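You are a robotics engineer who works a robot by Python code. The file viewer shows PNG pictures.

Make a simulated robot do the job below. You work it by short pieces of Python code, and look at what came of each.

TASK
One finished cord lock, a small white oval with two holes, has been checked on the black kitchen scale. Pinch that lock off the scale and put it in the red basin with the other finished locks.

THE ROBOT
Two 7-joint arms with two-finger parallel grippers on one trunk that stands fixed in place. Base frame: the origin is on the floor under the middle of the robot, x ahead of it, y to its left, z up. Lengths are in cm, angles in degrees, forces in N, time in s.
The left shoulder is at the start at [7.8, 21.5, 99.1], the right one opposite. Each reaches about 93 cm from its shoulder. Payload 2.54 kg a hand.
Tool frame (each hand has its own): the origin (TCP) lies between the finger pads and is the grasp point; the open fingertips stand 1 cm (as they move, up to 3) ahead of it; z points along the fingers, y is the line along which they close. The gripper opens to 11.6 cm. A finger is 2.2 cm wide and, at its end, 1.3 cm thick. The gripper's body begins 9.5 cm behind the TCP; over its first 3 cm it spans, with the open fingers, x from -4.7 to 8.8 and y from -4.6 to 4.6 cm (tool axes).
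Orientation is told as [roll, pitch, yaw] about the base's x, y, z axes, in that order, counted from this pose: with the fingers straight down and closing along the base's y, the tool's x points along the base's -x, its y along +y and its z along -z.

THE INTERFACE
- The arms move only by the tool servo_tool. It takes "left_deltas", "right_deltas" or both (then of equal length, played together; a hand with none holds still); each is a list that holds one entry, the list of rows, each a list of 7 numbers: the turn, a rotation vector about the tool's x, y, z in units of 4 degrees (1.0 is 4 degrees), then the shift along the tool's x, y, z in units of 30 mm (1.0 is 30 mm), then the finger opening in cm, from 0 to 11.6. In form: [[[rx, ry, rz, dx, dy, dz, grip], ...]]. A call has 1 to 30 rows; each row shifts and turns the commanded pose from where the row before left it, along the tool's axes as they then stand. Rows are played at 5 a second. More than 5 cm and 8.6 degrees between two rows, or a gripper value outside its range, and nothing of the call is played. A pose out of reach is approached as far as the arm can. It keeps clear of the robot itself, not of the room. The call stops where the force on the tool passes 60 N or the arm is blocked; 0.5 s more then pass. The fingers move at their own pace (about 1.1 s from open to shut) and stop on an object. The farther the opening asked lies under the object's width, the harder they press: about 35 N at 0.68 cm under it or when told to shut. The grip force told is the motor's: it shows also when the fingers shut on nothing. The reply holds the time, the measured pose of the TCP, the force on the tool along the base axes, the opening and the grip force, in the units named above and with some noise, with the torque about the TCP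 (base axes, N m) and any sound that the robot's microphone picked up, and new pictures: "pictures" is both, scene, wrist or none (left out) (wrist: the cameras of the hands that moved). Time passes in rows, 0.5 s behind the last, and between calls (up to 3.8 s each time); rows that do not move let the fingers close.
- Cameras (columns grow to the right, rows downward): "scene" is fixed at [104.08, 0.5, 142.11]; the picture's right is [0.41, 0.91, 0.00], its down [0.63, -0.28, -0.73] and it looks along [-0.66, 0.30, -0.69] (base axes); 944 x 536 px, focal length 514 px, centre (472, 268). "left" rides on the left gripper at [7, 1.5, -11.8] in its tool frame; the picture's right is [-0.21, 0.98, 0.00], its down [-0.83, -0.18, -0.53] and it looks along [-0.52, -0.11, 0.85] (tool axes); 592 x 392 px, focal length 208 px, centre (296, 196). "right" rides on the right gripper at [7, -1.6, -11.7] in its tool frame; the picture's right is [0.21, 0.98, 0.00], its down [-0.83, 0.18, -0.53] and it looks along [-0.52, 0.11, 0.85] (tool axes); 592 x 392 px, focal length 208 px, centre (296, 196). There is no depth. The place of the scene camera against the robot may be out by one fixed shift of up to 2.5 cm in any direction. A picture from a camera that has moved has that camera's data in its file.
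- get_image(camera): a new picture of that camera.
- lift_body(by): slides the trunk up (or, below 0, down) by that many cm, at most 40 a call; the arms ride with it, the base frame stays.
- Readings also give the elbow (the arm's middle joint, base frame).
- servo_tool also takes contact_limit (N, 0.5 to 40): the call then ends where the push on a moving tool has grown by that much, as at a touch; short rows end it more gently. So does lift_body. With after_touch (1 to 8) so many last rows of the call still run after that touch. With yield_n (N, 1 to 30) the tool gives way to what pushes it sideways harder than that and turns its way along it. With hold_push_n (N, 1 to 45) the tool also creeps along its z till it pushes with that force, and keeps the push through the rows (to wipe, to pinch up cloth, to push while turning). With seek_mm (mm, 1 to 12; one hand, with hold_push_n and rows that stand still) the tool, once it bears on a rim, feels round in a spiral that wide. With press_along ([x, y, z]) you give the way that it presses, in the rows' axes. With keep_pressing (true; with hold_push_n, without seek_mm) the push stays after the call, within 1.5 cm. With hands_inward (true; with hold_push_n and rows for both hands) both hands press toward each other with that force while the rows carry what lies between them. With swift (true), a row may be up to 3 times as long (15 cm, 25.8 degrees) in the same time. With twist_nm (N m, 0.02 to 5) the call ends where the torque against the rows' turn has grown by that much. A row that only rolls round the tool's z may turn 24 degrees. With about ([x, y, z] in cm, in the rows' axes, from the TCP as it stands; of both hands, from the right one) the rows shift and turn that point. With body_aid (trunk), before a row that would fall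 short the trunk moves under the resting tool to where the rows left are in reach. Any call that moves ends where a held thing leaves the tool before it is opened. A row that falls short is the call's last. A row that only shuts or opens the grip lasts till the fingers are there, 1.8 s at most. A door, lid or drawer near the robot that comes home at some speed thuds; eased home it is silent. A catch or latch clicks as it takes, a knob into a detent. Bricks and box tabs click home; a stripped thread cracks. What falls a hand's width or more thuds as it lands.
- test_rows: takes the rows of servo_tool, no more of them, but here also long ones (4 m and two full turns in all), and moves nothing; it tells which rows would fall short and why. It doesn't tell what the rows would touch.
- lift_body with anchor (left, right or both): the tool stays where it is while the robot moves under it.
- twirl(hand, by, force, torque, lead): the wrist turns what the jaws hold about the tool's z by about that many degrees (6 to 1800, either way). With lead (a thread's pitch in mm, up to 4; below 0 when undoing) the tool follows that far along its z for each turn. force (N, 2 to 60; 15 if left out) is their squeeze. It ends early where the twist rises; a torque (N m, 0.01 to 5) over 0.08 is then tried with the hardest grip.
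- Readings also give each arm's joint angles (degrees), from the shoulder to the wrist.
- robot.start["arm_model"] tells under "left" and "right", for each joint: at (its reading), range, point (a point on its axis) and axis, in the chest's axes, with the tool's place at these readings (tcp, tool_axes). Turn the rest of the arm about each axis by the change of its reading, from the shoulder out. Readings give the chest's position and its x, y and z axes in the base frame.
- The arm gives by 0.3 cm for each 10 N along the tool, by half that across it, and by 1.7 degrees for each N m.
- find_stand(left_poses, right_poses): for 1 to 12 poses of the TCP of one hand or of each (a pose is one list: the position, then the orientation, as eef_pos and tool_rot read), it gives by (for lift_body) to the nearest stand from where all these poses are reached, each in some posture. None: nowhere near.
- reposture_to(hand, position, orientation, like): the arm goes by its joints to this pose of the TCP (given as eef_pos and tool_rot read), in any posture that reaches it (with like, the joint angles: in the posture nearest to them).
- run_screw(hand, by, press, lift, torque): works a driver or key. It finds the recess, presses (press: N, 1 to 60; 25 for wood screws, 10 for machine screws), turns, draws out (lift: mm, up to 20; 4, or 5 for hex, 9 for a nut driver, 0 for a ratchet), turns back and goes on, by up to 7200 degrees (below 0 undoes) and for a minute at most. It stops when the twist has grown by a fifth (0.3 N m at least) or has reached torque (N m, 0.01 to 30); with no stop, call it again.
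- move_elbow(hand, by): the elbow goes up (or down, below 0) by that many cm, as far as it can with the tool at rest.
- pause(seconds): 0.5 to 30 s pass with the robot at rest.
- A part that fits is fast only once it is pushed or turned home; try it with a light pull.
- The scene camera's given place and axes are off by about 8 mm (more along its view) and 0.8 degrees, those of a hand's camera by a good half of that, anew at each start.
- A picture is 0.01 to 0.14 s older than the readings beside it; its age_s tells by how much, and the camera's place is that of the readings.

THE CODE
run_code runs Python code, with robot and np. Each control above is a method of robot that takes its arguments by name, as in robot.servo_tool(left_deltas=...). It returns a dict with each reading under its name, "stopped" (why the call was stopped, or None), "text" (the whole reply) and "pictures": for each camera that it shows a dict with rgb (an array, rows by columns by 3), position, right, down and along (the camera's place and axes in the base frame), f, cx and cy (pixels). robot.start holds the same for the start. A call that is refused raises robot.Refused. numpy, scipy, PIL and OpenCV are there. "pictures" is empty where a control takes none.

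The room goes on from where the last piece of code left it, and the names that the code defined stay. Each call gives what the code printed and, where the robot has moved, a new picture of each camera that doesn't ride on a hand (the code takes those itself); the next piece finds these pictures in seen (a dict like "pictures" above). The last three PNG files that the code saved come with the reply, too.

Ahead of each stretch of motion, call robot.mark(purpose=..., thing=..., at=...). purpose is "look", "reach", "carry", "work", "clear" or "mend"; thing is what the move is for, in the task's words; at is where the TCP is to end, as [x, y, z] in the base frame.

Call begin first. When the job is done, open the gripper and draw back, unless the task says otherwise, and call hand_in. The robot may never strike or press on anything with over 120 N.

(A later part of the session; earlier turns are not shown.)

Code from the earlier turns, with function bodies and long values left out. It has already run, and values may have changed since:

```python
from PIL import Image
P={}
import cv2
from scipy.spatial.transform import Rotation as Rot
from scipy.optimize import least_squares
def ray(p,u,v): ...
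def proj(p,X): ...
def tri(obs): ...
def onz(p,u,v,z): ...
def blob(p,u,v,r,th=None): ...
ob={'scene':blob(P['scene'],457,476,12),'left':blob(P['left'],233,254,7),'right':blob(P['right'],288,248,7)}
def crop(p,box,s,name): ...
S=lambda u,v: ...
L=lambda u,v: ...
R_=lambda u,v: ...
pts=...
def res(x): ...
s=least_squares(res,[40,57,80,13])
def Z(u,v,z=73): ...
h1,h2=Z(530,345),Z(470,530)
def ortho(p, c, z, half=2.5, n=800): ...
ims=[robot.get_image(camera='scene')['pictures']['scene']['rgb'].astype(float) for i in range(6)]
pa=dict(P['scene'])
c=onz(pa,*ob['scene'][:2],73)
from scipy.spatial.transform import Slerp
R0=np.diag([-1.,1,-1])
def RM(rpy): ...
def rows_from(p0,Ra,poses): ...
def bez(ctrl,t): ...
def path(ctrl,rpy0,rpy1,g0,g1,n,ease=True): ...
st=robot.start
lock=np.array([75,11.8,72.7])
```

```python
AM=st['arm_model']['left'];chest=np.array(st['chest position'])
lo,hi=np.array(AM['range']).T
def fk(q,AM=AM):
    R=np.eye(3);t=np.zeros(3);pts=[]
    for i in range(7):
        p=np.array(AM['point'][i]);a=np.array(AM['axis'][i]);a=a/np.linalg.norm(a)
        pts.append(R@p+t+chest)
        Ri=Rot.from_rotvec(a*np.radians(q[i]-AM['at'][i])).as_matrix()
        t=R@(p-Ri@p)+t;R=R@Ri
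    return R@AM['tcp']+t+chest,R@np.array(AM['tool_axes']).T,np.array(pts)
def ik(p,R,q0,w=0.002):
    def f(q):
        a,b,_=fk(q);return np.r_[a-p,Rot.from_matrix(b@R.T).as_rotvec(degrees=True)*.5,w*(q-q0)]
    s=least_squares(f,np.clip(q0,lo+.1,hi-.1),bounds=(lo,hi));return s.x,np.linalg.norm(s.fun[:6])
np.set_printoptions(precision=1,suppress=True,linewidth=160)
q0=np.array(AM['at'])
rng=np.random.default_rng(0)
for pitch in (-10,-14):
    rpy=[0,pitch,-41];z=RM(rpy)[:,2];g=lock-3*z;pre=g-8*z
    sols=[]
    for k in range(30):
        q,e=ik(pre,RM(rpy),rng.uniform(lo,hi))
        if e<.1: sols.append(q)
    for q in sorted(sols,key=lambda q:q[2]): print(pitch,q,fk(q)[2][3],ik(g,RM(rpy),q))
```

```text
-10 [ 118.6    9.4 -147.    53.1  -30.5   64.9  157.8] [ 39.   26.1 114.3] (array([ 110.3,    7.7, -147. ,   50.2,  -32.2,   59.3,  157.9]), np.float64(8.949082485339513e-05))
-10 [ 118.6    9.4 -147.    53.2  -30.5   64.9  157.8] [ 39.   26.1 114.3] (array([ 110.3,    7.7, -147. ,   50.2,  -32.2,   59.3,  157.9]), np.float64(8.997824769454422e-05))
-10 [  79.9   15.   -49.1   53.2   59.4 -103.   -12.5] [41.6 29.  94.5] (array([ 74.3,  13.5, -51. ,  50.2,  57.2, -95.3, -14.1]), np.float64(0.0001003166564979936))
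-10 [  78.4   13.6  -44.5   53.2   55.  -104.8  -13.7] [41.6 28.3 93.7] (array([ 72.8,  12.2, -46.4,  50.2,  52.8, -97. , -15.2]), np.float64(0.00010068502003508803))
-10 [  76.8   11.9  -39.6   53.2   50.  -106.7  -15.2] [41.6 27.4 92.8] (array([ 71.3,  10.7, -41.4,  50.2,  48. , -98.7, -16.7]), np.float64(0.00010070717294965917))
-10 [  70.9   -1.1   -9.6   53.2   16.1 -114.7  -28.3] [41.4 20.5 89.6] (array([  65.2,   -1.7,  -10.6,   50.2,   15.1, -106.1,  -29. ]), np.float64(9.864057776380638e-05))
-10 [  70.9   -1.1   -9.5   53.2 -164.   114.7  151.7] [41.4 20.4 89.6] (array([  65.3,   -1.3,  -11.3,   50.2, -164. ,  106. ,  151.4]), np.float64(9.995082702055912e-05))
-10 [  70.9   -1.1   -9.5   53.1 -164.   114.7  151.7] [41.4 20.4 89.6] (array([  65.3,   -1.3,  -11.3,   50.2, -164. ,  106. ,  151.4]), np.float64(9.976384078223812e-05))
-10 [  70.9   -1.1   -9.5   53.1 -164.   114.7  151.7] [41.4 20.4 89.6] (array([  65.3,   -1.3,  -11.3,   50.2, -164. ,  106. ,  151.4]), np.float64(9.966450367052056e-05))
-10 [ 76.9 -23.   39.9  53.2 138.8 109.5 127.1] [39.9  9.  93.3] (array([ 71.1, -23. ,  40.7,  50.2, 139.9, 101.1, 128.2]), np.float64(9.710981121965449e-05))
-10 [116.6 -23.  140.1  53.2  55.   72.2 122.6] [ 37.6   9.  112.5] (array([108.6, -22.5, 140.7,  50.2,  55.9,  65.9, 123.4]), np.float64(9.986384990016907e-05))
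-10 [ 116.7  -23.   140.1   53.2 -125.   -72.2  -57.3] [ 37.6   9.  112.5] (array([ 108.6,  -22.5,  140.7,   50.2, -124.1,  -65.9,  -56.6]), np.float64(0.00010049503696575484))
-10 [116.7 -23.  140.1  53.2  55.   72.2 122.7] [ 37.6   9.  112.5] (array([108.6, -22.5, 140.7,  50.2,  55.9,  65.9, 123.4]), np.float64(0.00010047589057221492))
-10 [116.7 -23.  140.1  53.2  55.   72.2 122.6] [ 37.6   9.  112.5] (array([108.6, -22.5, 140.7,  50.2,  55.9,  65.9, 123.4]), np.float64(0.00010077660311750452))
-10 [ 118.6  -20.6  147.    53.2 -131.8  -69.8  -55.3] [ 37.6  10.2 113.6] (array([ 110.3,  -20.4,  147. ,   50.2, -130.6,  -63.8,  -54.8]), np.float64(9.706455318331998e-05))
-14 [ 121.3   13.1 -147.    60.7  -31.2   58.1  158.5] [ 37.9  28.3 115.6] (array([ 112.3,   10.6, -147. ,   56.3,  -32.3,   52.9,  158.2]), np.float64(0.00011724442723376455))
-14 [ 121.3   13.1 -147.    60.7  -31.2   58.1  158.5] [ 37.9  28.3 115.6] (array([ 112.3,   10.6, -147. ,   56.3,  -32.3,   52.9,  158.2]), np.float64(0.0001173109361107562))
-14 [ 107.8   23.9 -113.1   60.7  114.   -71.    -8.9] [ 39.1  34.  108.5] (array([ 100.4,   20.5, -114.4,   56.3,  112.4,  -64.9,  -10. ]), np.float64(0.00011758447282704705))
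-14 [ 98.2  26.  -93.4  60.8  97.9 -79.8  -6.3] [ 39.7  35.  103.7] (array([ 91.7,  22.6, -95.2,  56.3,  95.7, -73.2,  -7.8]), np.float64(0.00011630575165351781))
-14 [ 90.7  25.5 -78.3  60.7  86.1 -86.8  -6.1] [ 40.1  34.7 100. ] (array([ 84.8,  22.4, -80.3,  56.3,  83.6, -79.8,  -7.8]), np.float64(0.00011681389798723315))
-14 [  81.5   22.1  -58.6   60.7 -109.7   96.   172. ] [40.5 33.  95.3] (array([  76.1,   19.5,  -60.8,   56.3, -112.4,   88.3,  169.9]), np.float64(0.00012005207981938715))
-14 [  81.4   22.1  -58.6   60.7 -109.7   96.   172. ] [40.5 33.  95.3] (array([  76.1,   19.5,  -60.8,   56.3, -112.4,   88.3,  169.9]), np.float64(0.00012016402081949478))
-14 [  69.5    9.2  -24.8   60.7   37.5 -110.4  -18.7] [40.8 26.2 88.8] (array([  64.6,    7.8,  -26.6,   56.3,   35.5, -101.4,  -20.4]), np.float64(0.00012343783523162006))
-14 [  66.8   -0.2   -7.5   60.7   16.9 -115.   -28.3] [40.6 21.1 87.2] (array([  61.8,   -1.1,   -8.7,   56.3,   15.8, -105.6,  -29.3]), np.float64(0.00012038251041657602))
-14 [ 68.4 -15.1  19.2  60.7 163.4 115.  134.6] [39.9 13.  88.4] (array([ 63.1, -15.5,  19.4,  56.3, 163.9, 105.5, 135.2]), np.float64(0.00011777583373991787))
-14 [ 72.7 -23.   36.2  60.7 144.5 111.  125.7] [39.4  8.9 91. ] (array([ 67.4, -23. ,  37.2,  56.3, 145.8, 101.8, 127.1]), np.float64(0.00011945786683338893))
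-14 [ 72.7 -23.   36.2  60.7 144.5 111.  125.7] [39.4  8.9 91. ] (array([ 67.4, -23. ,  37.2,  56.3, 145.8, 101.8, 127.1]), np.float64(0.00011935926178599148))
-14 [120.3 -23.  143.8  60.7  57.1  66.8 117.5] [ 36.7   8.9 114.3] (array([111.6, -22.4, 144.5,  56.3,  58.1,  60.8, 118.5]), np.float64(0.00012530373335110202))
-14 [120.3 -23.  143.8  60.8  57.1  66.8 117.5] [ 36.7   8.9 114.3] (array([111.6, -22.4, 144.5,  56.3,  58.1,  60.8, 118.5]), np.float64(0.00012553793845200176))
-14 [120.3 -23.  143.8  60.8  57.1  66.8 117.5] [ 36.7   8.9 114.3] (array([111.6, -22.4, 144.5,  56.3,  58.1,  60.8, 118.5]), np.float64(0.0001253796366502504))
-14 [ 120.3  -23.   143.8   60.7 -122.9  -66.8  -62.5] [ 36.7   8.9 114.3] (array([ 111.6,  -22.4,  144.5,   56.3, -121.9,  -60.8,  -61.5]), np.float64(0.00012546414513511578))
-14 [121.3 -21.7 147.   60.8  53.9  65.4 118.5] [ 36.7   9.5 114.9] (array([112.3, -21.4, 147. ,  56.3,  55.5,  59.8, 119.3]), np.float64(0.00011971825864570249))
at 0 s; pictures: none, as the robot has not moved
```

```python
rpy=[0,-12,-41];z=RM(rpy)[:,2];g=lock-3*z;pre=g-11*z
q1,e=ik(pre,RM(rpy),np.array([98,25,-93,58,98,-80,-7.]));print(pre,q1,e)
for u in np.linspace(0,1,11):
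    a,b,pts=fk(q0+(q1-q0)*u);print(round(u,1),a,np.round(b[:,2]*100),'elbow',pts[3],'wrist',pts[5])
q=q1
for u in np.linspace(0,1,8):
    q,e=ik(pre+(np.array([37,56,81])-pre)*u,RM([0,-12*(1-u),-41+41*u]),q);print(q,round(e,2),fk(q)[2][3])
```

```text
[72.8 13.7 86.4] [100.8  24.1 -92.9  57.4  99.  -84.7  -7.4] 6.87756534772962e-05
0.0 [ 38.5  40.  104.4] [   0.   -0. -100.] elbow [  7.4  50.6 118.7] wrist [ 38.5  40.  127.9]
0.1 [ 39.5  45.1 101.7] [  9. -17. -98.] elbow [  5.8  53.6 113. ] wrist [ 37.5  49.1 124.8]
0.2 [41.4 48.2 97.4] [ 15. -32. -93.] elbow [  6.2  55.6 107. ] wrist [ 38.   55.7 119.4]
0.3 [44.6 48.7 92.3] [ 18. -45. -88.] elbow [  8.5  56.4 101.4] wrist [ 40.4  59.2 112.9]
0.4 [48.9 46.6 87.5] [ 17. -54. -82.] elbow [12.4 56.1 96.9] wrist [ 44.8  59.4 106.9]
0.5 [53.7 42.2 83.8] [ 13. -60. -79.] elbow [17.6 54.7 93.8] wrist [ 50.6  56.3 102.3]
0.6 [58.5 36.2 81.4] [  8. -61. -79.] elbow [23.4 52.1 92.7] wrist [56.6 50.5 99.9]
0.7 [62.8 29.5 80.5] [  3. -57. -82.] elbow [29.1 48.6 93.5] wrist [62.1 42.9 99.8]
0.8 [66.5 23.1 81. ] [  2. -47. -88.] elbow [34.1 44.3 96.1] wrist [ 66.1  34.2 101.7]
0.9 [69.8 17.7 82.9] [  5. -33. -94.] elbow [ 37.8  39.4 100.2] wrist [ 68.5  25.4 105.1]
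1.0 [72.8 13.7 86.4] [ 16. -14. -98.] elbow [ 39.9  33.9 105.2] wrist [ 69.1  16.9 109.4]
[100.8  24.1 -92.9  57.4  99.  -84.7  -7.4] 0.0 [ 39.9  33.9 105.2]
[102.1  37.2 -94.2  74.4  98.  -85.3   2.1] 0.0 [ 36.1  41.1 105.1]
[103.3  49.  -95.2  86.7  97.2 -86.8   8.3] 0.0 [ 31.5  46.6 104.6]
[104.5  60.4 -96.1  95.7  96.3 -89.   11.9] 0.0 [ 26.2  50.9 103.7]
[105.4  71.4 -96.6 102.   95.3 -91.8  13. ] 0.0 [ 20.3  54.  102.4]
[106.2  82.1 -96.7 105.5  94.  -95.1  11.9] 0.0 [ 14.3  55.9 100.9]
[106.5  91.9 -96.1 106.2  92.1 -98.4   8.7] 0.0 [ 8.5 56.5 99.2]
[ 106.3  100.3  -95.1  104.1   89.9 -101.3    3.9] 0.0 [ 3.6 56.2 97.8]
at 0 s; pictures: none, as the robot has not moved
```

```python
mid=np.array([68,17.5,95.])
q1,e=ik(mid,RM(rpy),np.array([100,30,-85,65,98,-90,-7.]));print(mid,q1,e)
for u in np.linspace(0,1,11):
    a,b,pts=fk(q0+(q1-q0)*u);print(round(u,1),a,np.round(b[:,2]*100),'elbow',pts[3],'wrist',pts[5],'low',round(min((a+b@[0,s*7.5,1])[2] for s in(-1,1)),1))
```

```text
[68.  17.5 95. ] [105.5  32.3 -84.7  67.3  98.  -95.5  -4.1] 7.7187605493976e-05
0.0 [ 38.5  40.  104.4] [   0.   -0. -100.] elbow [  7.4  50.6 118.7] wrist [ 38.5  40.  127.9] low 103.4
0.1 [ 38.9  44.7 102.4] [  8. -15. -99.] elbow [  5.6  53.4 113.5] wrist [ 37.   48.1 125.6] low 100.3
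0.2 [40.2 47.6 99. ] [ 14. -28. -95.] elbow [  5.6  55.3 107.9] wrist [ 36.9  54.2 121.4] low 95.9
0.3 [42.7 48.4 95.1] [ 17. -39. -90.] elbow [  7.5  56.3 102.7] wrist [ 38.7  57.6 116.4] low 91.2
0.4 [46.3 46.9 91.5] [ 17. -49. -86.] elbow [11.  56.3 98.5] wrist [ 42.4  58.3 111.7] low 87.0
0.5 [50.7 43.4 88.9] [ 14. -54. -83.] elbow [15.8 55.4 95.7] wrist [ 47.4  56.1 108.4] low 84.1
0.6 [55.2 38.4 87.6] [ 10. -56. -82.] elbow [21.2 53.5 94.7] wrist [ 52.9  51.5 107. ] low 82.8
0.7 [59.4 32.7 87.7] [  6. -53. -85.] elbow [26.6 50.8 95.6] wrist [ 57.9  45.  107.6] low 83.2
0.8 [62.9 26.9 89. ] [  5. -44. -90.] elbow [31.4 47.3 98.3] wrist [ 61.7  37.3 110. ] low 85.3
0.9 [65.7 21.7 91.4] [  8. -31. -95.] elbow [ 35.1  43.1 102.4] wrist [ 63.9  29.  113.7] low 88.9
1.0 [68.  17.5 95. ] [ 16. -14. -98.] elbow [ 37.2  38.5 107.5] wrist [ 64.3  20.7 118. ] low 94.0
at 0 s; pictures: none, as the robot has not moved
```

```python
robot.mark(purpose='reach',thing='cord lock on the kitchen scale',at=[74.5,12.2,75.6])
r=robot.reposture_to(hand='left',position=mid.tolist(),orientation=rpy,like=q1.tolist());print(r['text'])
np.set_printoptions(precision=2)
A=robot.get_image(camera='left')['pictures']['left']
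crop(A,(0,0,592,392),2,'left.png');print(proj(A,lock))
```

```text
clock: 4.1
left_eef_pos: [68.03, 17.43, 94.99]
left_tool_rot: [-0.1, -11.9, -40.8]
left_contact_force: [0.5, 0.2, 0.7]
left_torque: [-0.03, 0.02, 0.0]
left_grip_width: 11.58
left_grip_force: 0.1
left_joint angles: [103.7, 32.0, -81.2, 67.3, 95.8, -97.3, -3.6]
left_elbow: [37.65, 38.4, 106.9]
right_eef_pos: [40.3, 5.75, 101.93]
right_tool_rot: [0.0, -0.1, 0.0]
right_contact_force: [0.1, 0.5, 0.1]
right_torque: [0.01, 0.01, -0.02]
right_grip_width: 11.6
right_grip_force: 0.1
right_joint angles: [115.8, 11.4, -74.7, 94.1, 117.9, -106.8, 90.4]
right_elbow: [38.89, -27.01, 114.68]
trunk travel left (down, up): [-22.8, 6.1]
chest position: [4.68, -0.04, 99.18]
chest axes: [[1.0, -0.0001, 0.0], [0.0001, 1.0, -0.0001], [0.0, 0.0001, 1.0]]
[303.3  141.76]
at 4 s; pictures: scene, left.png
```

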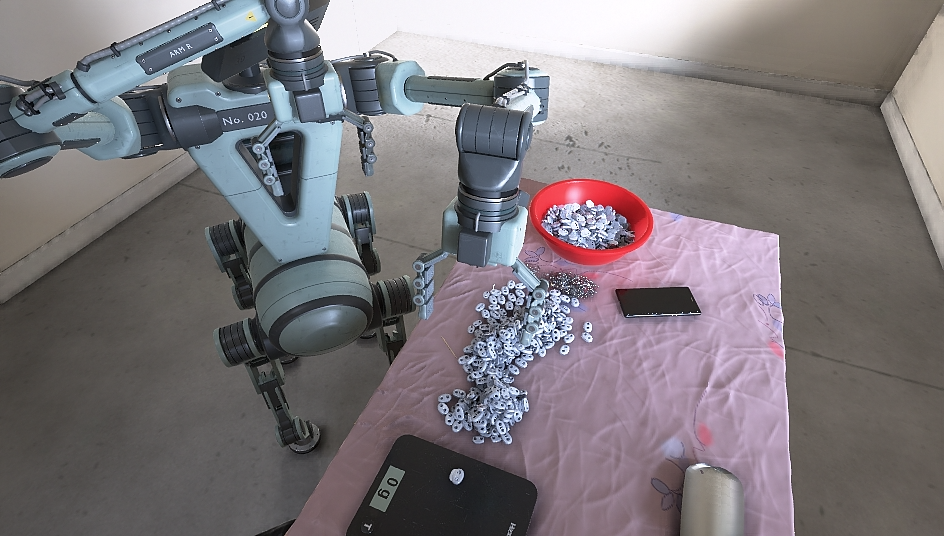

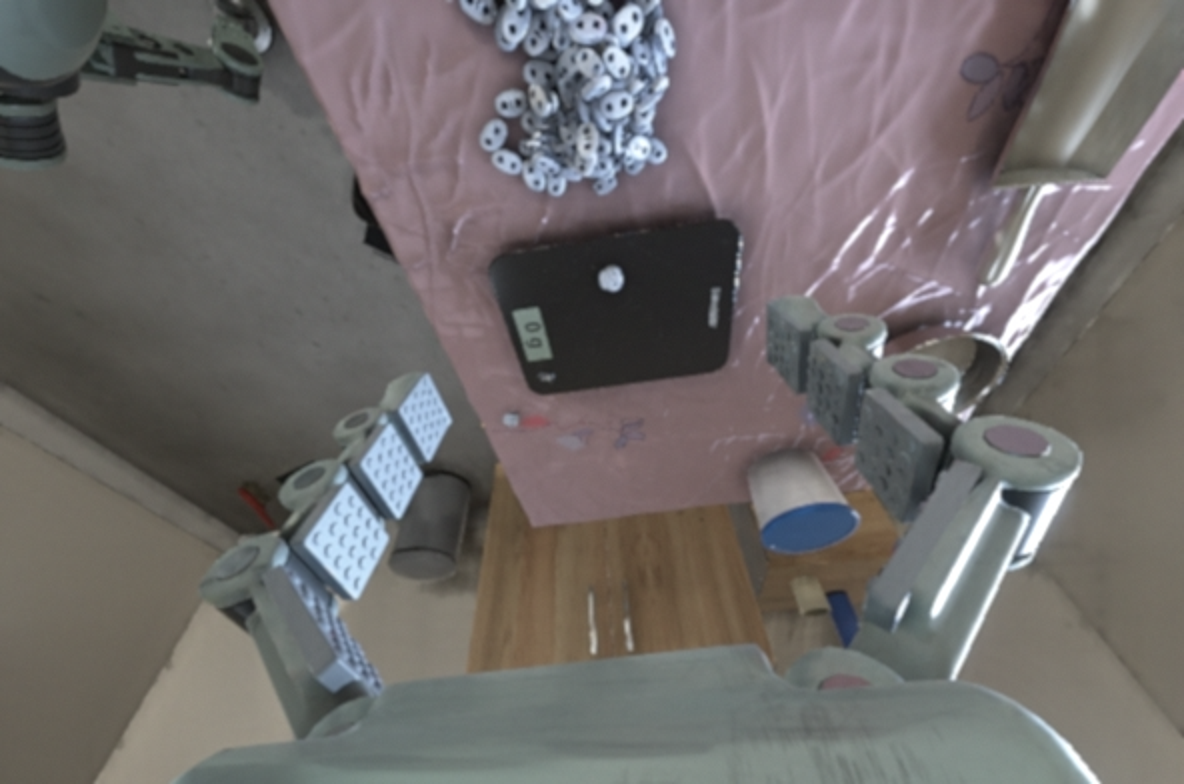

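```python
oA=blob(A,305,139,11);print(oA)
print(tri([(A,*oA[:2]),(P['left'],*ob['left'][:2])]))
X,e=tri([(A,*oA[:2])]*3+[(P[c],*ob[c][:2]) for c in ob]);print(X,e)
lock=onz(A,*oA[:2],72.7);print(lock)
pre=lock-8*z
p0=np.array(r['left_eef_pos'])
rows=path([p0,pre-6*z,pre],r['left_tool_rot'],rpy,10.5,3.8,9)
t=robot.test_rows(left_deltas=[rows]);print(t['text'])
if 'would fall short' not in t['text']:
    r=robot.servo_tool(left_deltas=[rows]);print(r['text'])
    B=robot.get_image(camera='left')['pictures']['left']
    crop(B,(0,0,592,392),2,'left.png');print(proj(B,lock))
    crop(B,(226,110,386,250),6,'leftz.png')
```

```text
(np.float64(305.9144144144144), np.float64(139.71621621621622), np.int64(111))
(array([75.61, 12.01, 71.56]), [array([ 0.4, -0.2]), array([-0.3, -0. ])])
[75.04 12.17 72.77] [array([-1.1,  0.8]), array([-1.1,  0.8]), array([-1.1,  0.8]), array([5.8, 2.5]), array([-1.5,  1.7]), array([ 2. , -2.3])]
[75.12 12.37 72.7 ]
every row is in reach
clock: 6.3
left_eef_pos: [73.89, 13.45, 80.55]
left_tool_rot: [0.0, -12.1, -40.9]
left_contact_force: [-0.5, 0.4, -1.4]
left_torque: [0.0, 0.02, 0.03]
left_grip_width: 3.94
left_grip_force: 0.0
left_joint angles: [91.6, 23.1, -84.8, 56.2, 89.6, -83.8, -7.9]
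left_elbow: [41.01, 33.57, 100.14]
right_eef_pos: [40.29, 5.75, 101.94]
right_tool_rot: [0.0, -0.2, 0.0]
right_contact_force: [0.2, 0.5, 0.5]
right_torque: [0.01, 0.01, 0.04]
right_grip_width: 11.6
right_grip_force: 0.1
right_joint angles: [115.8, 11.4, -74.7, 94.2, 117.9, -106.8, 90.4]
right_elbow: [38.85, -26.47, 114.95]
left joints allow a turn about the tool's z of: [160.0, -180.0]
trunk travel left (down, up): [-22.8, 6.1]
chest position: [4.68, -0.04, 99.2]
chest axes: [[1.0, 0.0, 0.0001], [0.0, 1.0, 0.0], [-0.0001, 0.0, 1.0]]
[296.57 152.23]
at 6 s; pictures: scene, left.png, leftz.png
```

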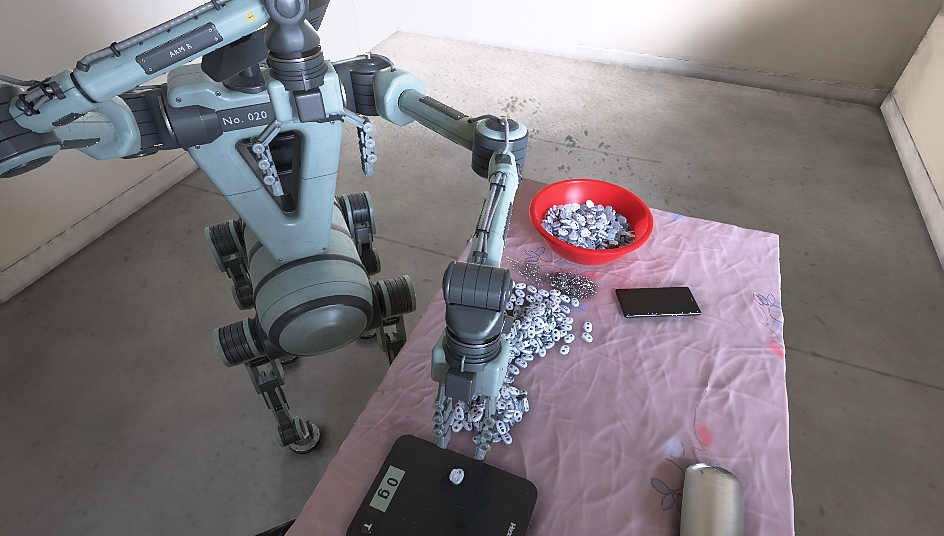

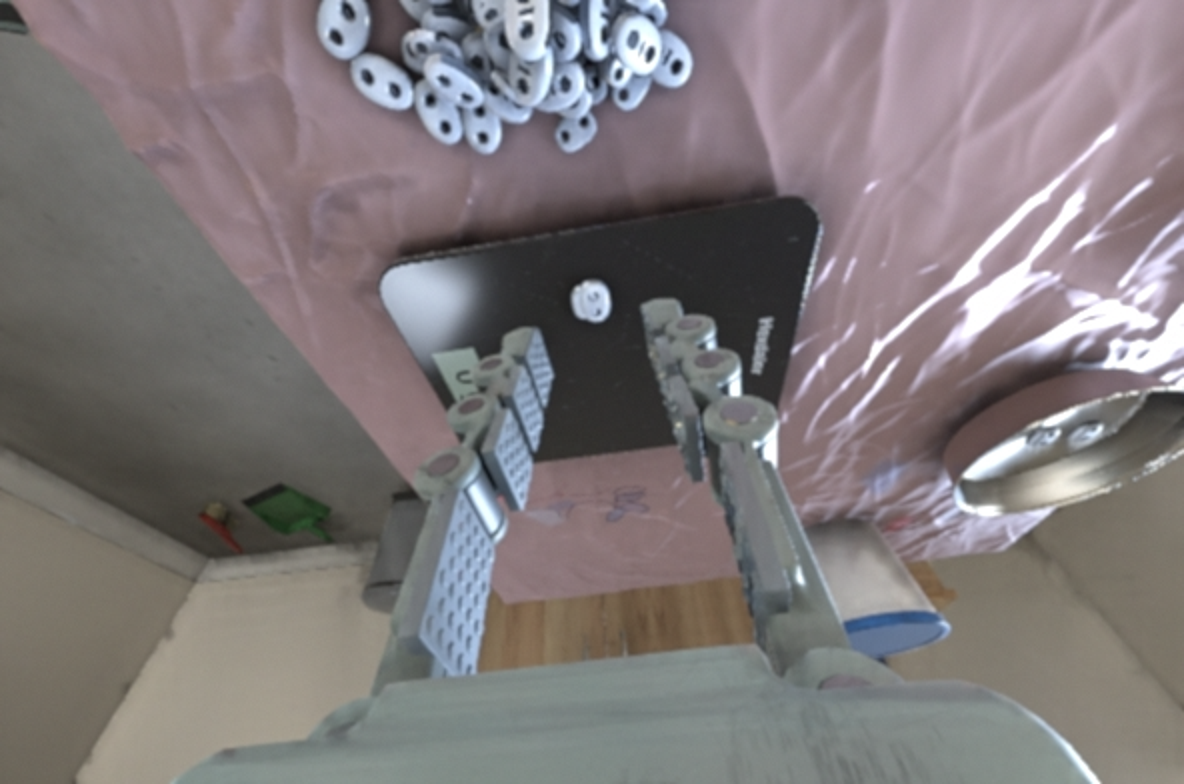

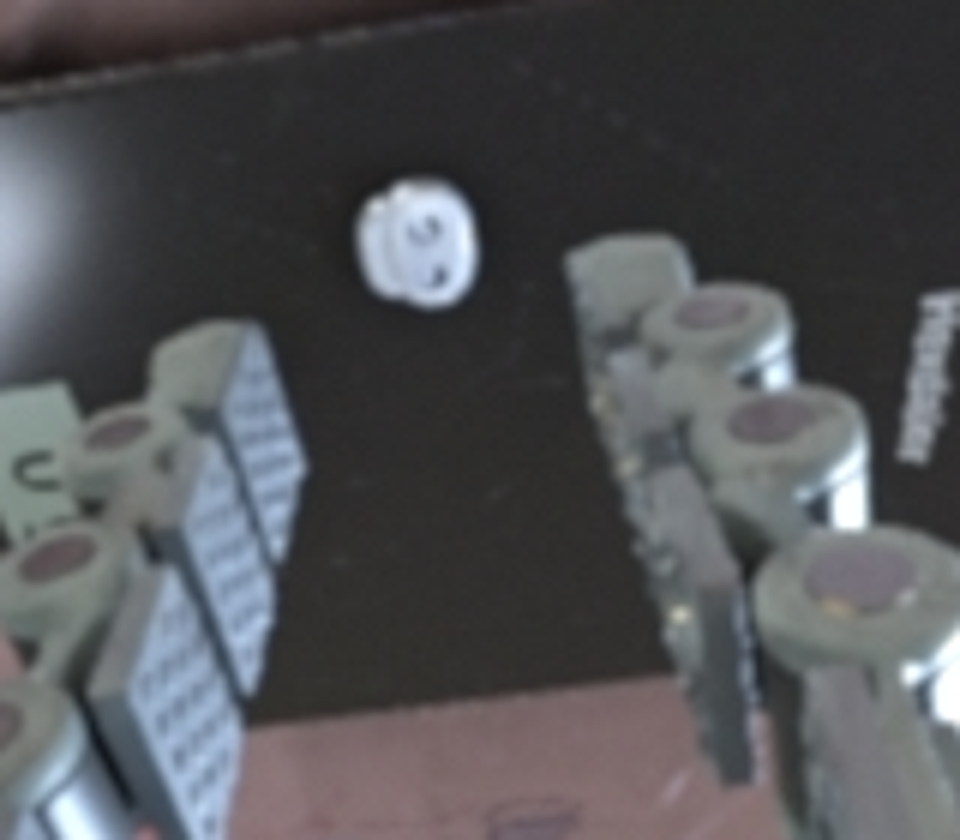

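```python
def avg(cam,n=6):
    ps=[robot.get_image(camera=cam)['pictures'][cam] for i in range(n)]
    p=dict(ps[0]);p['rgb']=np.mean([q['rgb'] for q in ps],0).astype(np.uint8)
    for k in ('position','right','down','along'): p[k]=np.mean([q[k] for q in ps],0)
    return p
B=avg('left');SB=avg('scene');RB=avg('right')
oB=blob(B,295,150,14);print(oB)
print(tri([(A,*oA[:2]),(B,*oB[:2])]))
print(tri([(A,*oA[:2]),(B,*oB[:2]),(P['left'],*ob['left'][:2])]))
print(tri([(B,*oB[:2]),(P['scene'],*ob['scene'][:2])]))
print(tri([(B,*oB[:2]),(P['right'],*ob['right'][:2])]))
pB=np.array(r['left_eef_pos']);RBm=RM(r['left_tool_rot'])
def tool_on_y(p,u,v,y,pt,Rt):
    o,d=ray(p,u,v);o=Rt.T@(o-pt);d=Rt.T@d;return o+d*(y-o[1])/d[1]
for (u,v),y in [((252,322),-1.97),((308,467),-1.97)]:
    print(tool_on_y(B,226+u/6,110+v/6,y,pB,RBm))
def tool_on_x(p,u,v,x,pt,Rt):
    o,d=ray(p,u,v);o=Rt.T@(o-pt);d=Rt.T@d;return o+d*(x-o[0])/d[0]
for (u,v),x in [((252,322),1.1),((308,467),-1.1),((565,258),1.1)]:
    print('x',tool_on_x(B,226+u/6,110+v/6,x,pB,RBm))
for (u,v),x in [((428,374),1.1),((453,422),-1.1),((767,302),1.1)]:
    print('open x',tool_on_x(B,u/2,v/2,x,pB,RBm))
c=onz(B,*oB[:2],72.3);print(c)
Image.fromarray(np.hstack([ortho(p,c,72.3,14,640) for p in (A,B,pa)])).save('o.png')
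Image.fromarray(np.hstack([ortho(p,c,72.3,2.5,500) for p in (A,B,pa)])).save('o2.png')
crop(SB,(410,390,520,500),8,'s.png')
```

```text
(np.float64(295.83116883116884), np.float64(150.71753246753246), np.int64(308))
(array([75.36, 12.08, 71.91]), [array([-0.3, -0.3]), array([0.5, 0.5])])
(array([75.45, 12.07, 71.73]), [array([-0. , -0.5]), array([1.1, 0.1]), array([-0.4,  0. ])])
(array([74.69, 12.  , 72.66]), [array([-5. ,  1.8]), array([3.7, 1.1])])
(array([75.36, 12.05, 72.79]), [array([0.8, 5.5]), array([ 1.4, -1.4])])
[ 1.37 -1.97  3.21]
[-1.17 -1.97  3.81]
x [ 1.1  -2.13  3.89]
x [-1.1  -1.94  3.67]
x [1.1  2.08 3.84]
open x [ 1.1  -5.95  1.57]
open x [-1.1  -5.88  1.53]
open x [1.1  6.18 1.84]
[75.12 12.28 72.3 ]
at 6 s; pictures: o.png, o2.png, s.png
```

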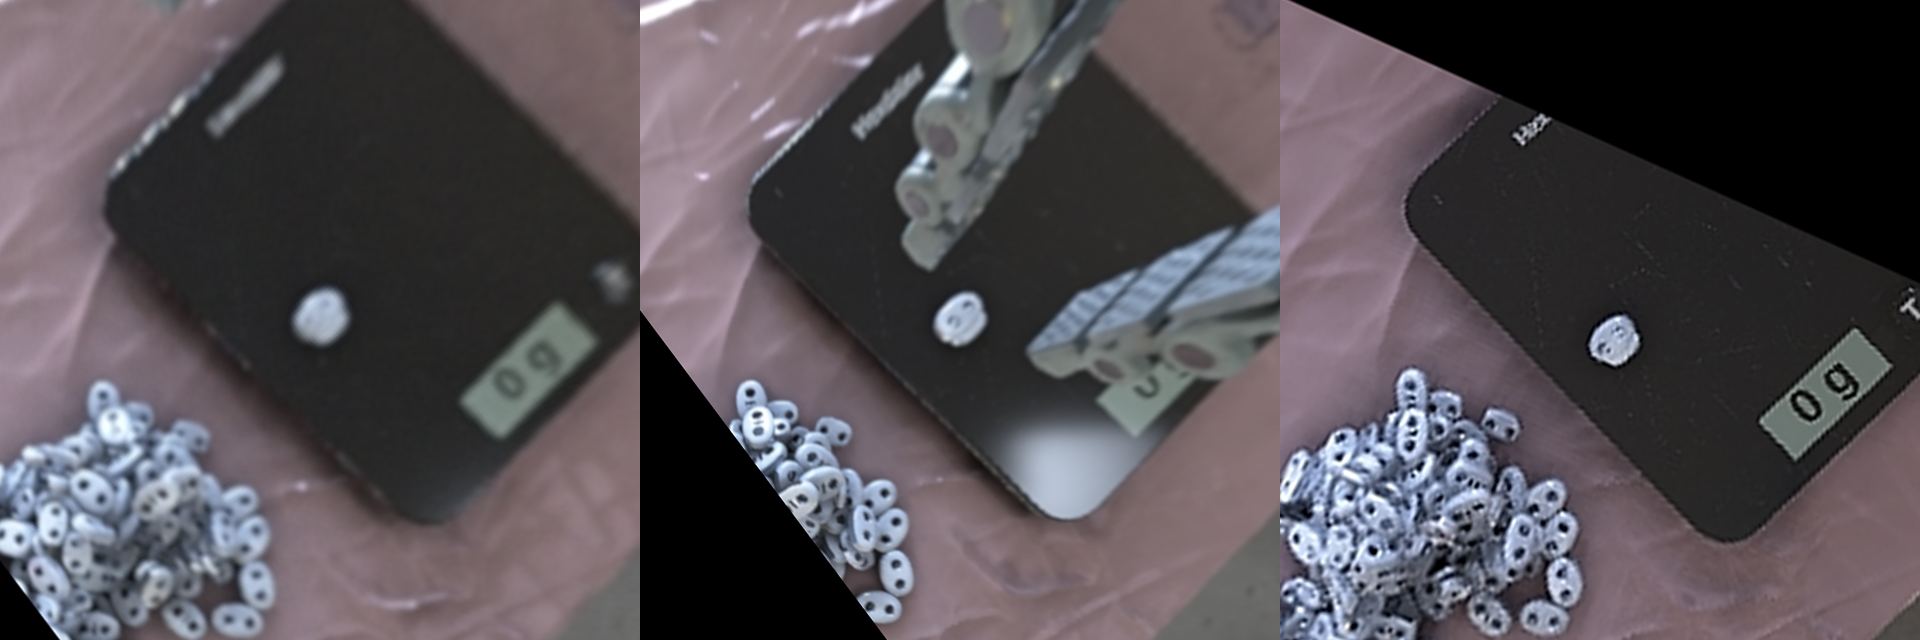

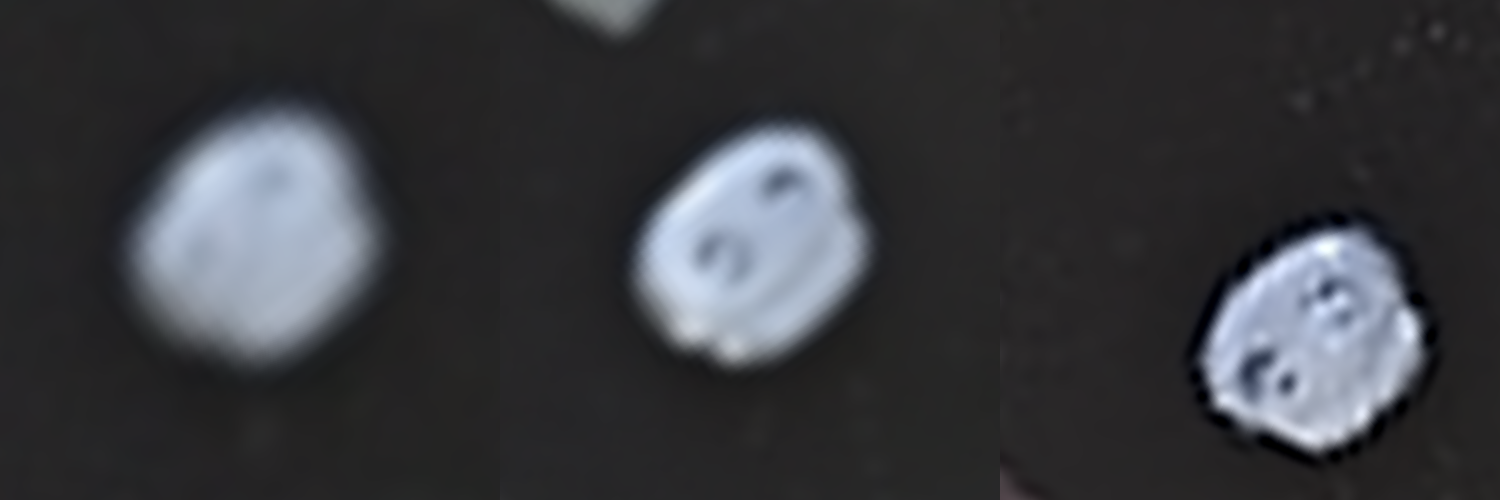

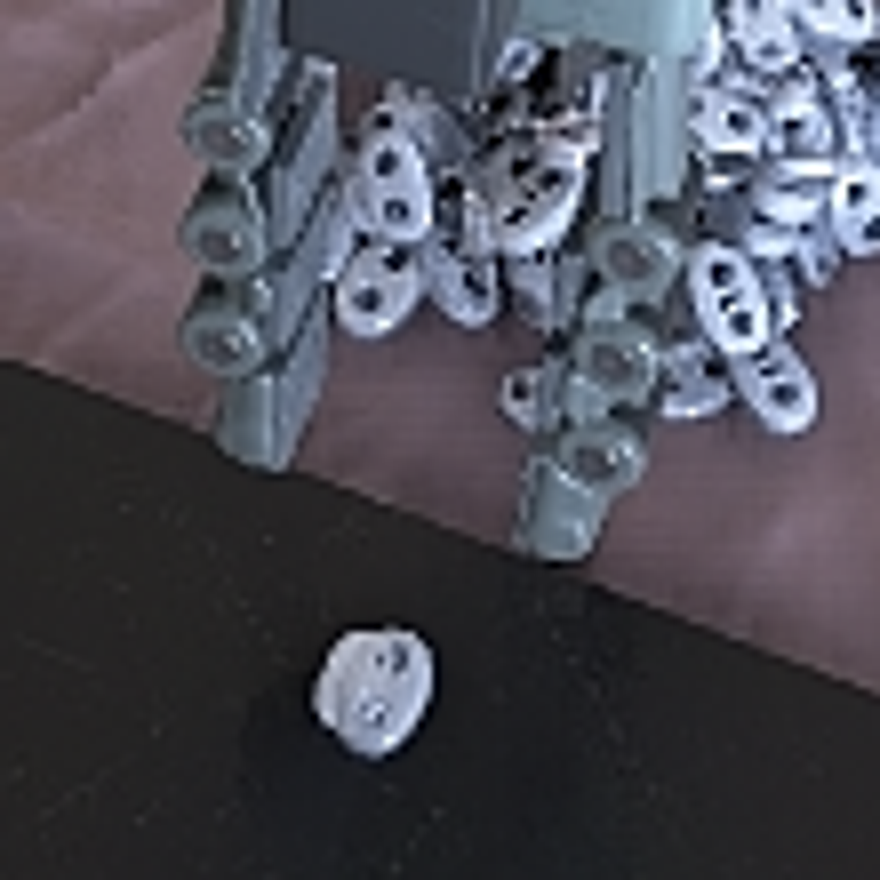

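```python
lock=onz(B,*oB[:2],71.75);print(lock)
rpy2=[0,-9,-41];R2=RM(rpy2);z2=R2[:,2]
G=lock-R2@np.array([0.1,0,3.2]);print(G)
h=G+[0,0,1.15]
p0=np.array(r['left_eef_pos'])
rows=path([p0,h+[0,0,1.5],h],r['left_tool_rot'],rpy2,3.2,3.2,5)
t=robot.test_rows(left_deltas=[rows+path([h,G-[0,0,.5]],rpy2,rpy2,3.2,3.2,3)]);print(t['text'])
if 'would fall short' not in t['text']:
    robot.mark(purpose='reach',thing='cord lock on the kitchen scale',at=G.tolist())
    r=robot.servo_tool(left_deltas=[rows]);print(r['text'])
    C=avg('left');SC=avg('scene')
    crop(C,(226,110,386,250),6,'leftz.png');print((proj(C,lock)-[226,110])*6)
    crop(SC,(410,410,520,520),8,'s.png')
```

```text
[75.35 12.02 71.75]
[75.04 12.28 74.93]
every row is in reach
clock: 7.5
left_eef_pos: [75.04, 12.29, 76.11]
left_tool_rot: [0.0, -8.9, -41.5]
left_contact_force: [-0.5, 1.2, 0.4]
left_torque: [-0.01, 0.02, 0.02]
left_grip_width: 3.16
left_grip_force: 0.1
left_joint angles: [88.4, 17.1, -85.7, 46.9, 88.1, -83.2, -11.8]
left_elbow: [41.74, 29.84, 98.4]
right_eef_pos: [40.31, 5.76, 101.94]
right_tool_rot: [0.0, -0.2, 0.0]
right_contact_force: [-0.5, -0.2, 0.6]
right_torque: [0.01, 0.03, 0.01]
right_grip_width: 11.6
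right_grip_force: 0.1
right_joint angles: [115.8, 11.4, -74.7, 94.2, 117.9, -106.8, 90.5]
right_elbow: [38.85, -26.47, 114.95]
left joints allow a turn about the tool's z of: [160.0, -180.0]
trunk travel left (down, up): [-22.8, 6.1]
chest position: [4.69, -0.04, 99.2]
chest axes: [[1.0, 0.0, -0.0001], [0.0, 1.0, -0.0001], [0.0001, 0.0001, 1.0]]
[413.77 325.77]
at 8 s; pictures: scene, leftz.png, s.png
```

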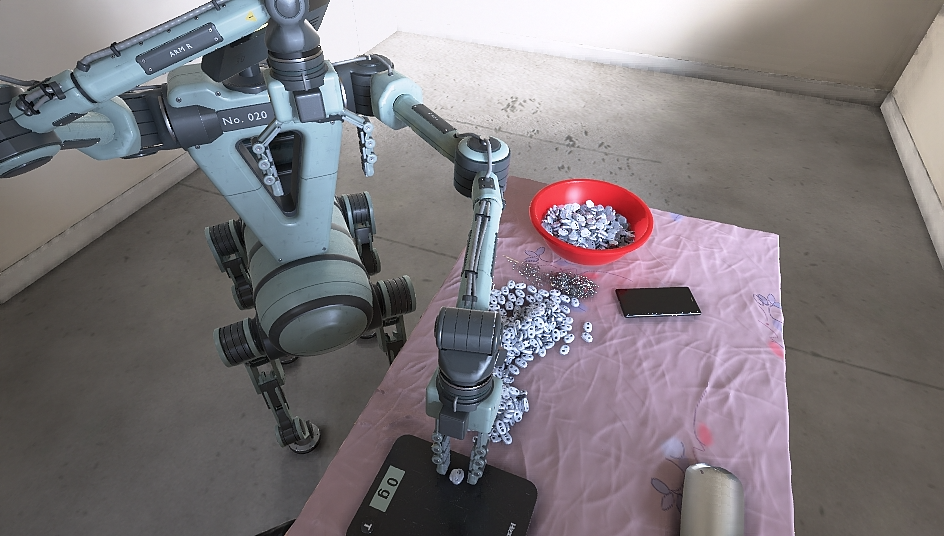

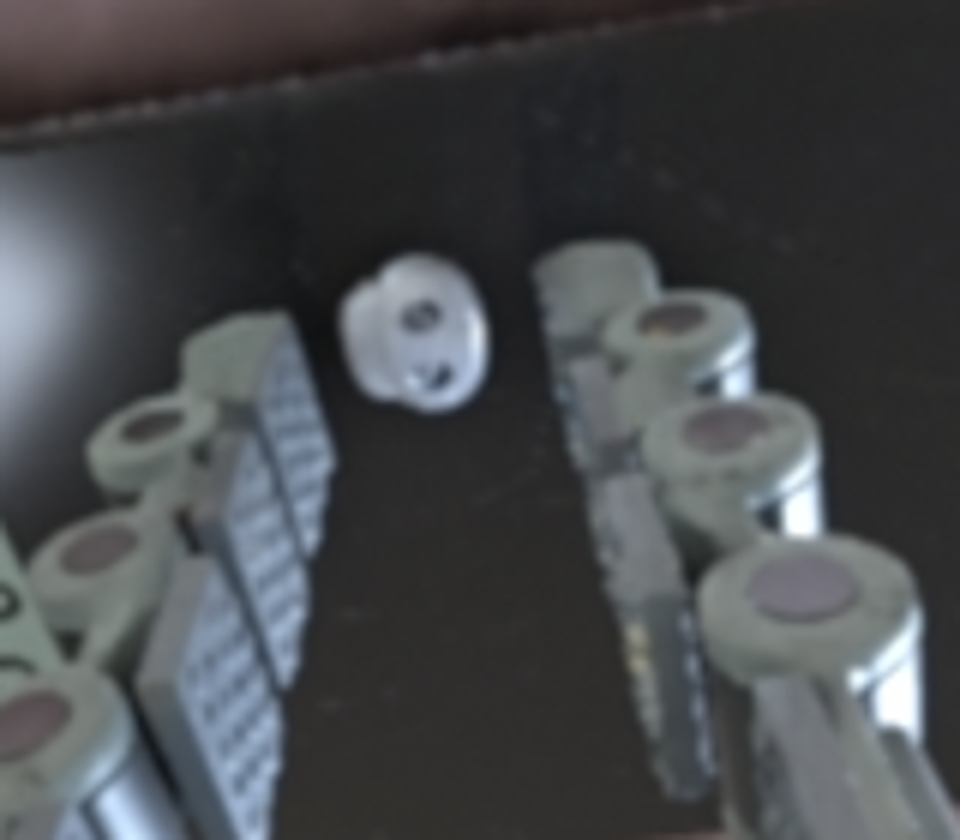

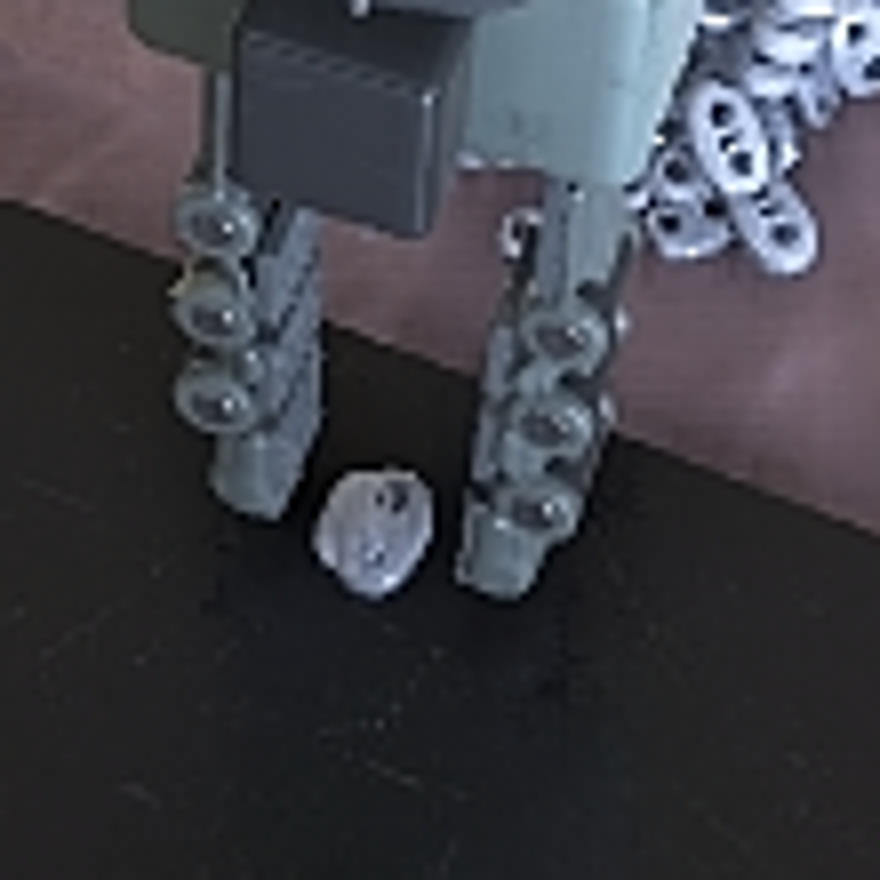

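```python
print(tri([(A,*oA[:2]),(B,*oB[:2]),(C,226+415/6,110+333/6)]))
Rc=RM(r['left_tool_rot'])
def row(d,g): return [0,0,0,*map(float,Rc.T@np.array(d)/3),g]
rows=[row([0,0,-.1],3.2)]*17+[row([0,0,.15],3.2)]
r=robot.servo_tool(left_deltas=[rows],contact_limit=3,after_touch=1);print(r['text'])
C=avg('left');SC=avg('scene')
crop(C,(226,110,386,250),6,'leftz.png')
crop(SC,(370,410,520,530),7,'s.png')
```

```text
(array([75.19, 12.25, 72.33]), [array([-0.3, -0.3]), array([0.4, 0.7]), array([ 0.2, -0.2])])
clock: 11.4
left_eef_pos: [75.04, 12.41, 75.01]
left_tool_rot: [0.0, -9.0, -41.5]
left_contact_force: [0.0, -0.5, 0.0]
left_torque: [-0.02, 0.02, 0.0]
left_grip_width: 3.16
left_grip_force: 0.1
left_joint angles: [87.5, 17.2, -85.5, 47.0, 87.5, -82.4, -11.8]
left_elbow: [41.75, 29.72, 97.78]
right_eef_pos: [40.3, 5.75, 101.94]
right_tool_rot: [0.0, -0.1, 0.0]
right_contact_force: [-0.5, -0.6, 0.4]
right_torque: [-0.01, -0.01, 0.0]
right_grip_width: 11.6
right_grip_force: 0.1
right_joint angles: [115.8, 11.4, -74.7, 94.2, 117.9, -106.8, 90.4]
right_elbow: [38.5, -26.43, 114.51]
left joints allow a turn about the tool's z of: [160.0, -180.0]
a touch in row 15; it went on from row 18
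trunk travel left (down, up): [-22.8, 6.1]
chest position: [4.68, -0.04, 99.2]
chest axes: [[1.0, 0.0, 0.0], [0.0, 1.0, 0.0], [0.0, 0.0, 1.0]]
at 11 s; pictures: scene, leftz.png, s.png
```

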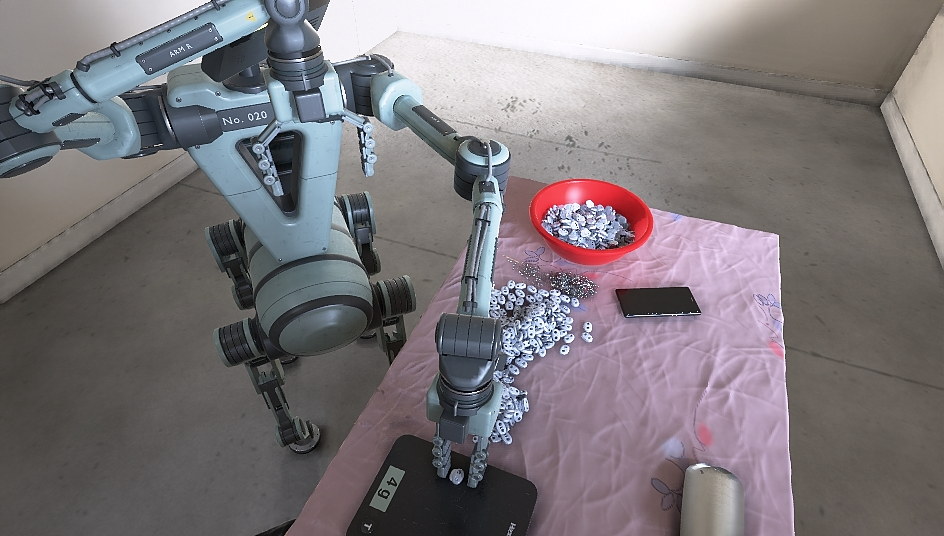

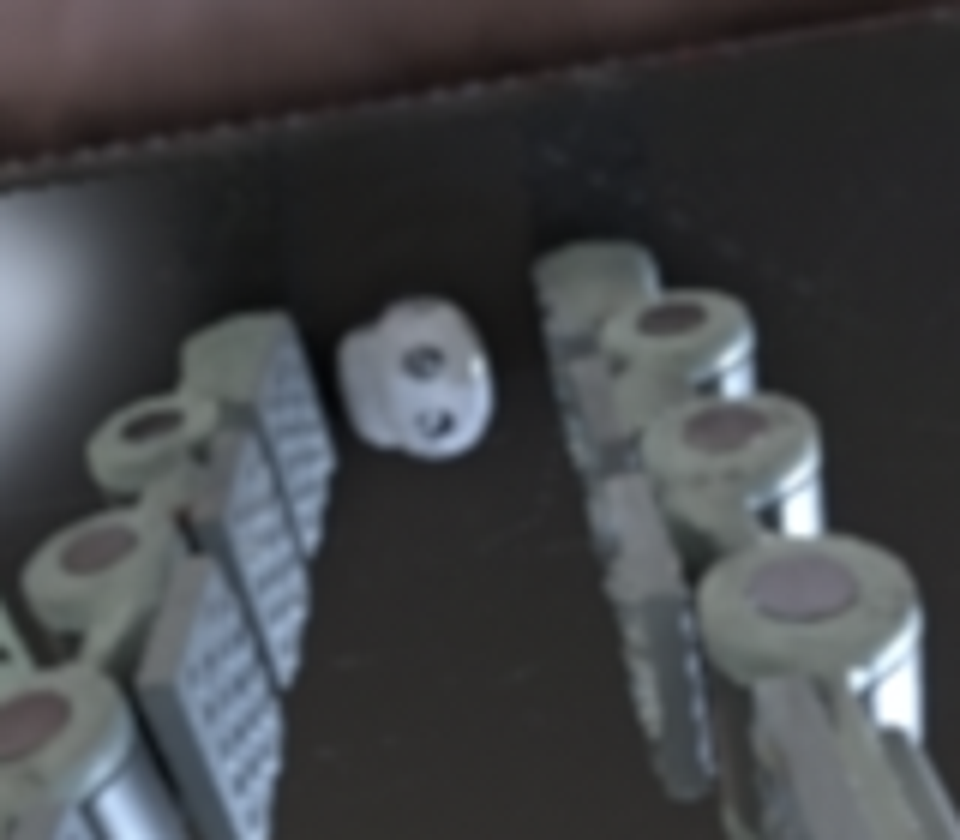

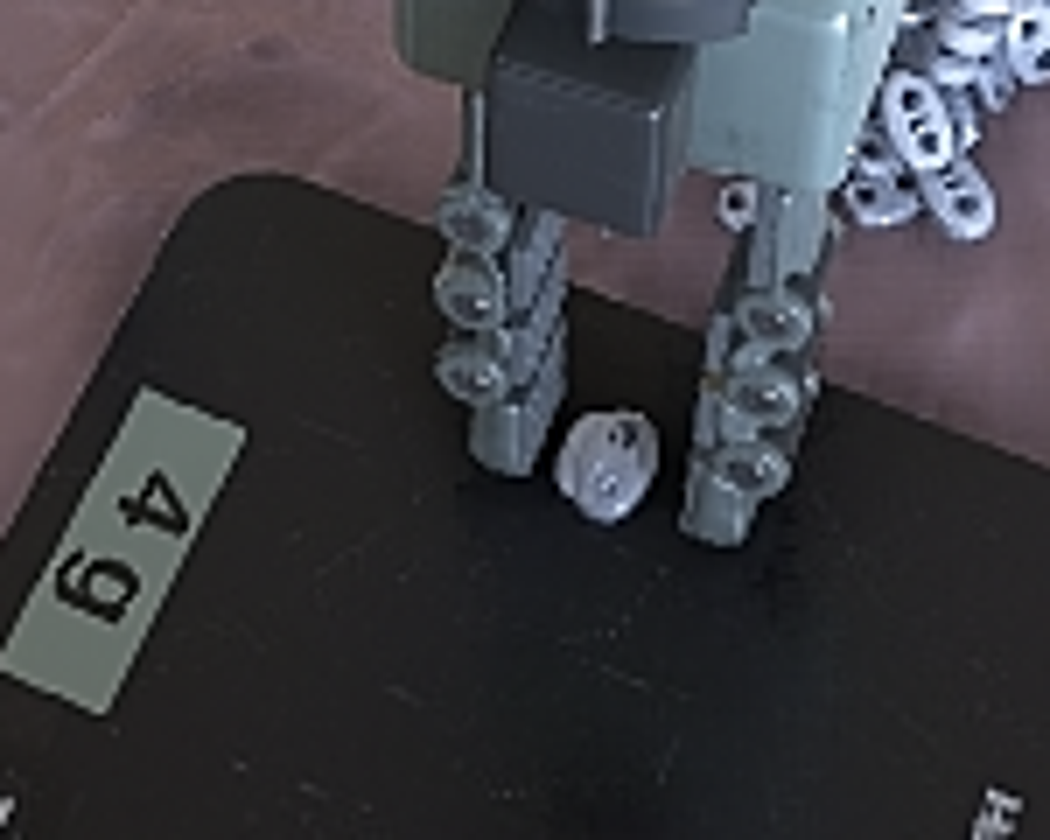

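```python
rows=[row([0,0,0],g) for g in (2.6,2.1,1.45,1.45)]
r=robot.servo_tool(left_deltas=[rows]);print(r['text'])
C=avg('left');SC=avg('scene')
crop(C,(226,110,386,250),6,'leftz.png')
crop(SC,(370,410,520,530),7,'s.png')
```

```text
clock: 13.2
left_eef_pos: [75.04, 12.41, 75.02]
left_tool_rot: [0.0, -9.0, -41.5]
left_contact_force: [-0.5, 0.5, -0.4]
left_mean force: [0.02, -0.16, -0.2]
left_torque: [0.02, -0.02, 0.02]
left_grip_width: 1.63
left_grip_force: 5.1
left_joint angles: [87.5, 17.2, -85.5, 47.0, 87.5, -82.4, -11.8]
left_elbow: [41.75, 29.72, 97.78]
right_eef_pos: [40.3, 5.75, 101.94]
right_tool_rot: [0.0, -0.1, 0.0]
right_contact_force: [-0.5, 0.3, -0.5]
right_mean force: [-0.03, -0.01, -0.2]
right_torque: [0.06, -0.01, -0.01]
right_grip_width: 11.6
right_grip_force: 0.0
right_joint angles: [115.8, 11.4, -74.7, 94.2, 117.9, -106.8, 90.4]
right_elbow: [38.5, -26.43, 114.51]
left joints allow a turn about the tool's z of: [160.0, -180.0]
trunk travel left (down, up): [-22.8, 6.1]
chest position: [4.68, -0.04, 99.2]
chest axes: [[1.0, 0.0, 0.0], [0.0, 1.0, 0.0], [0.0, 0.0, 1.0]]
at 13 s; pictures: scene, leftz.png, s.png
```

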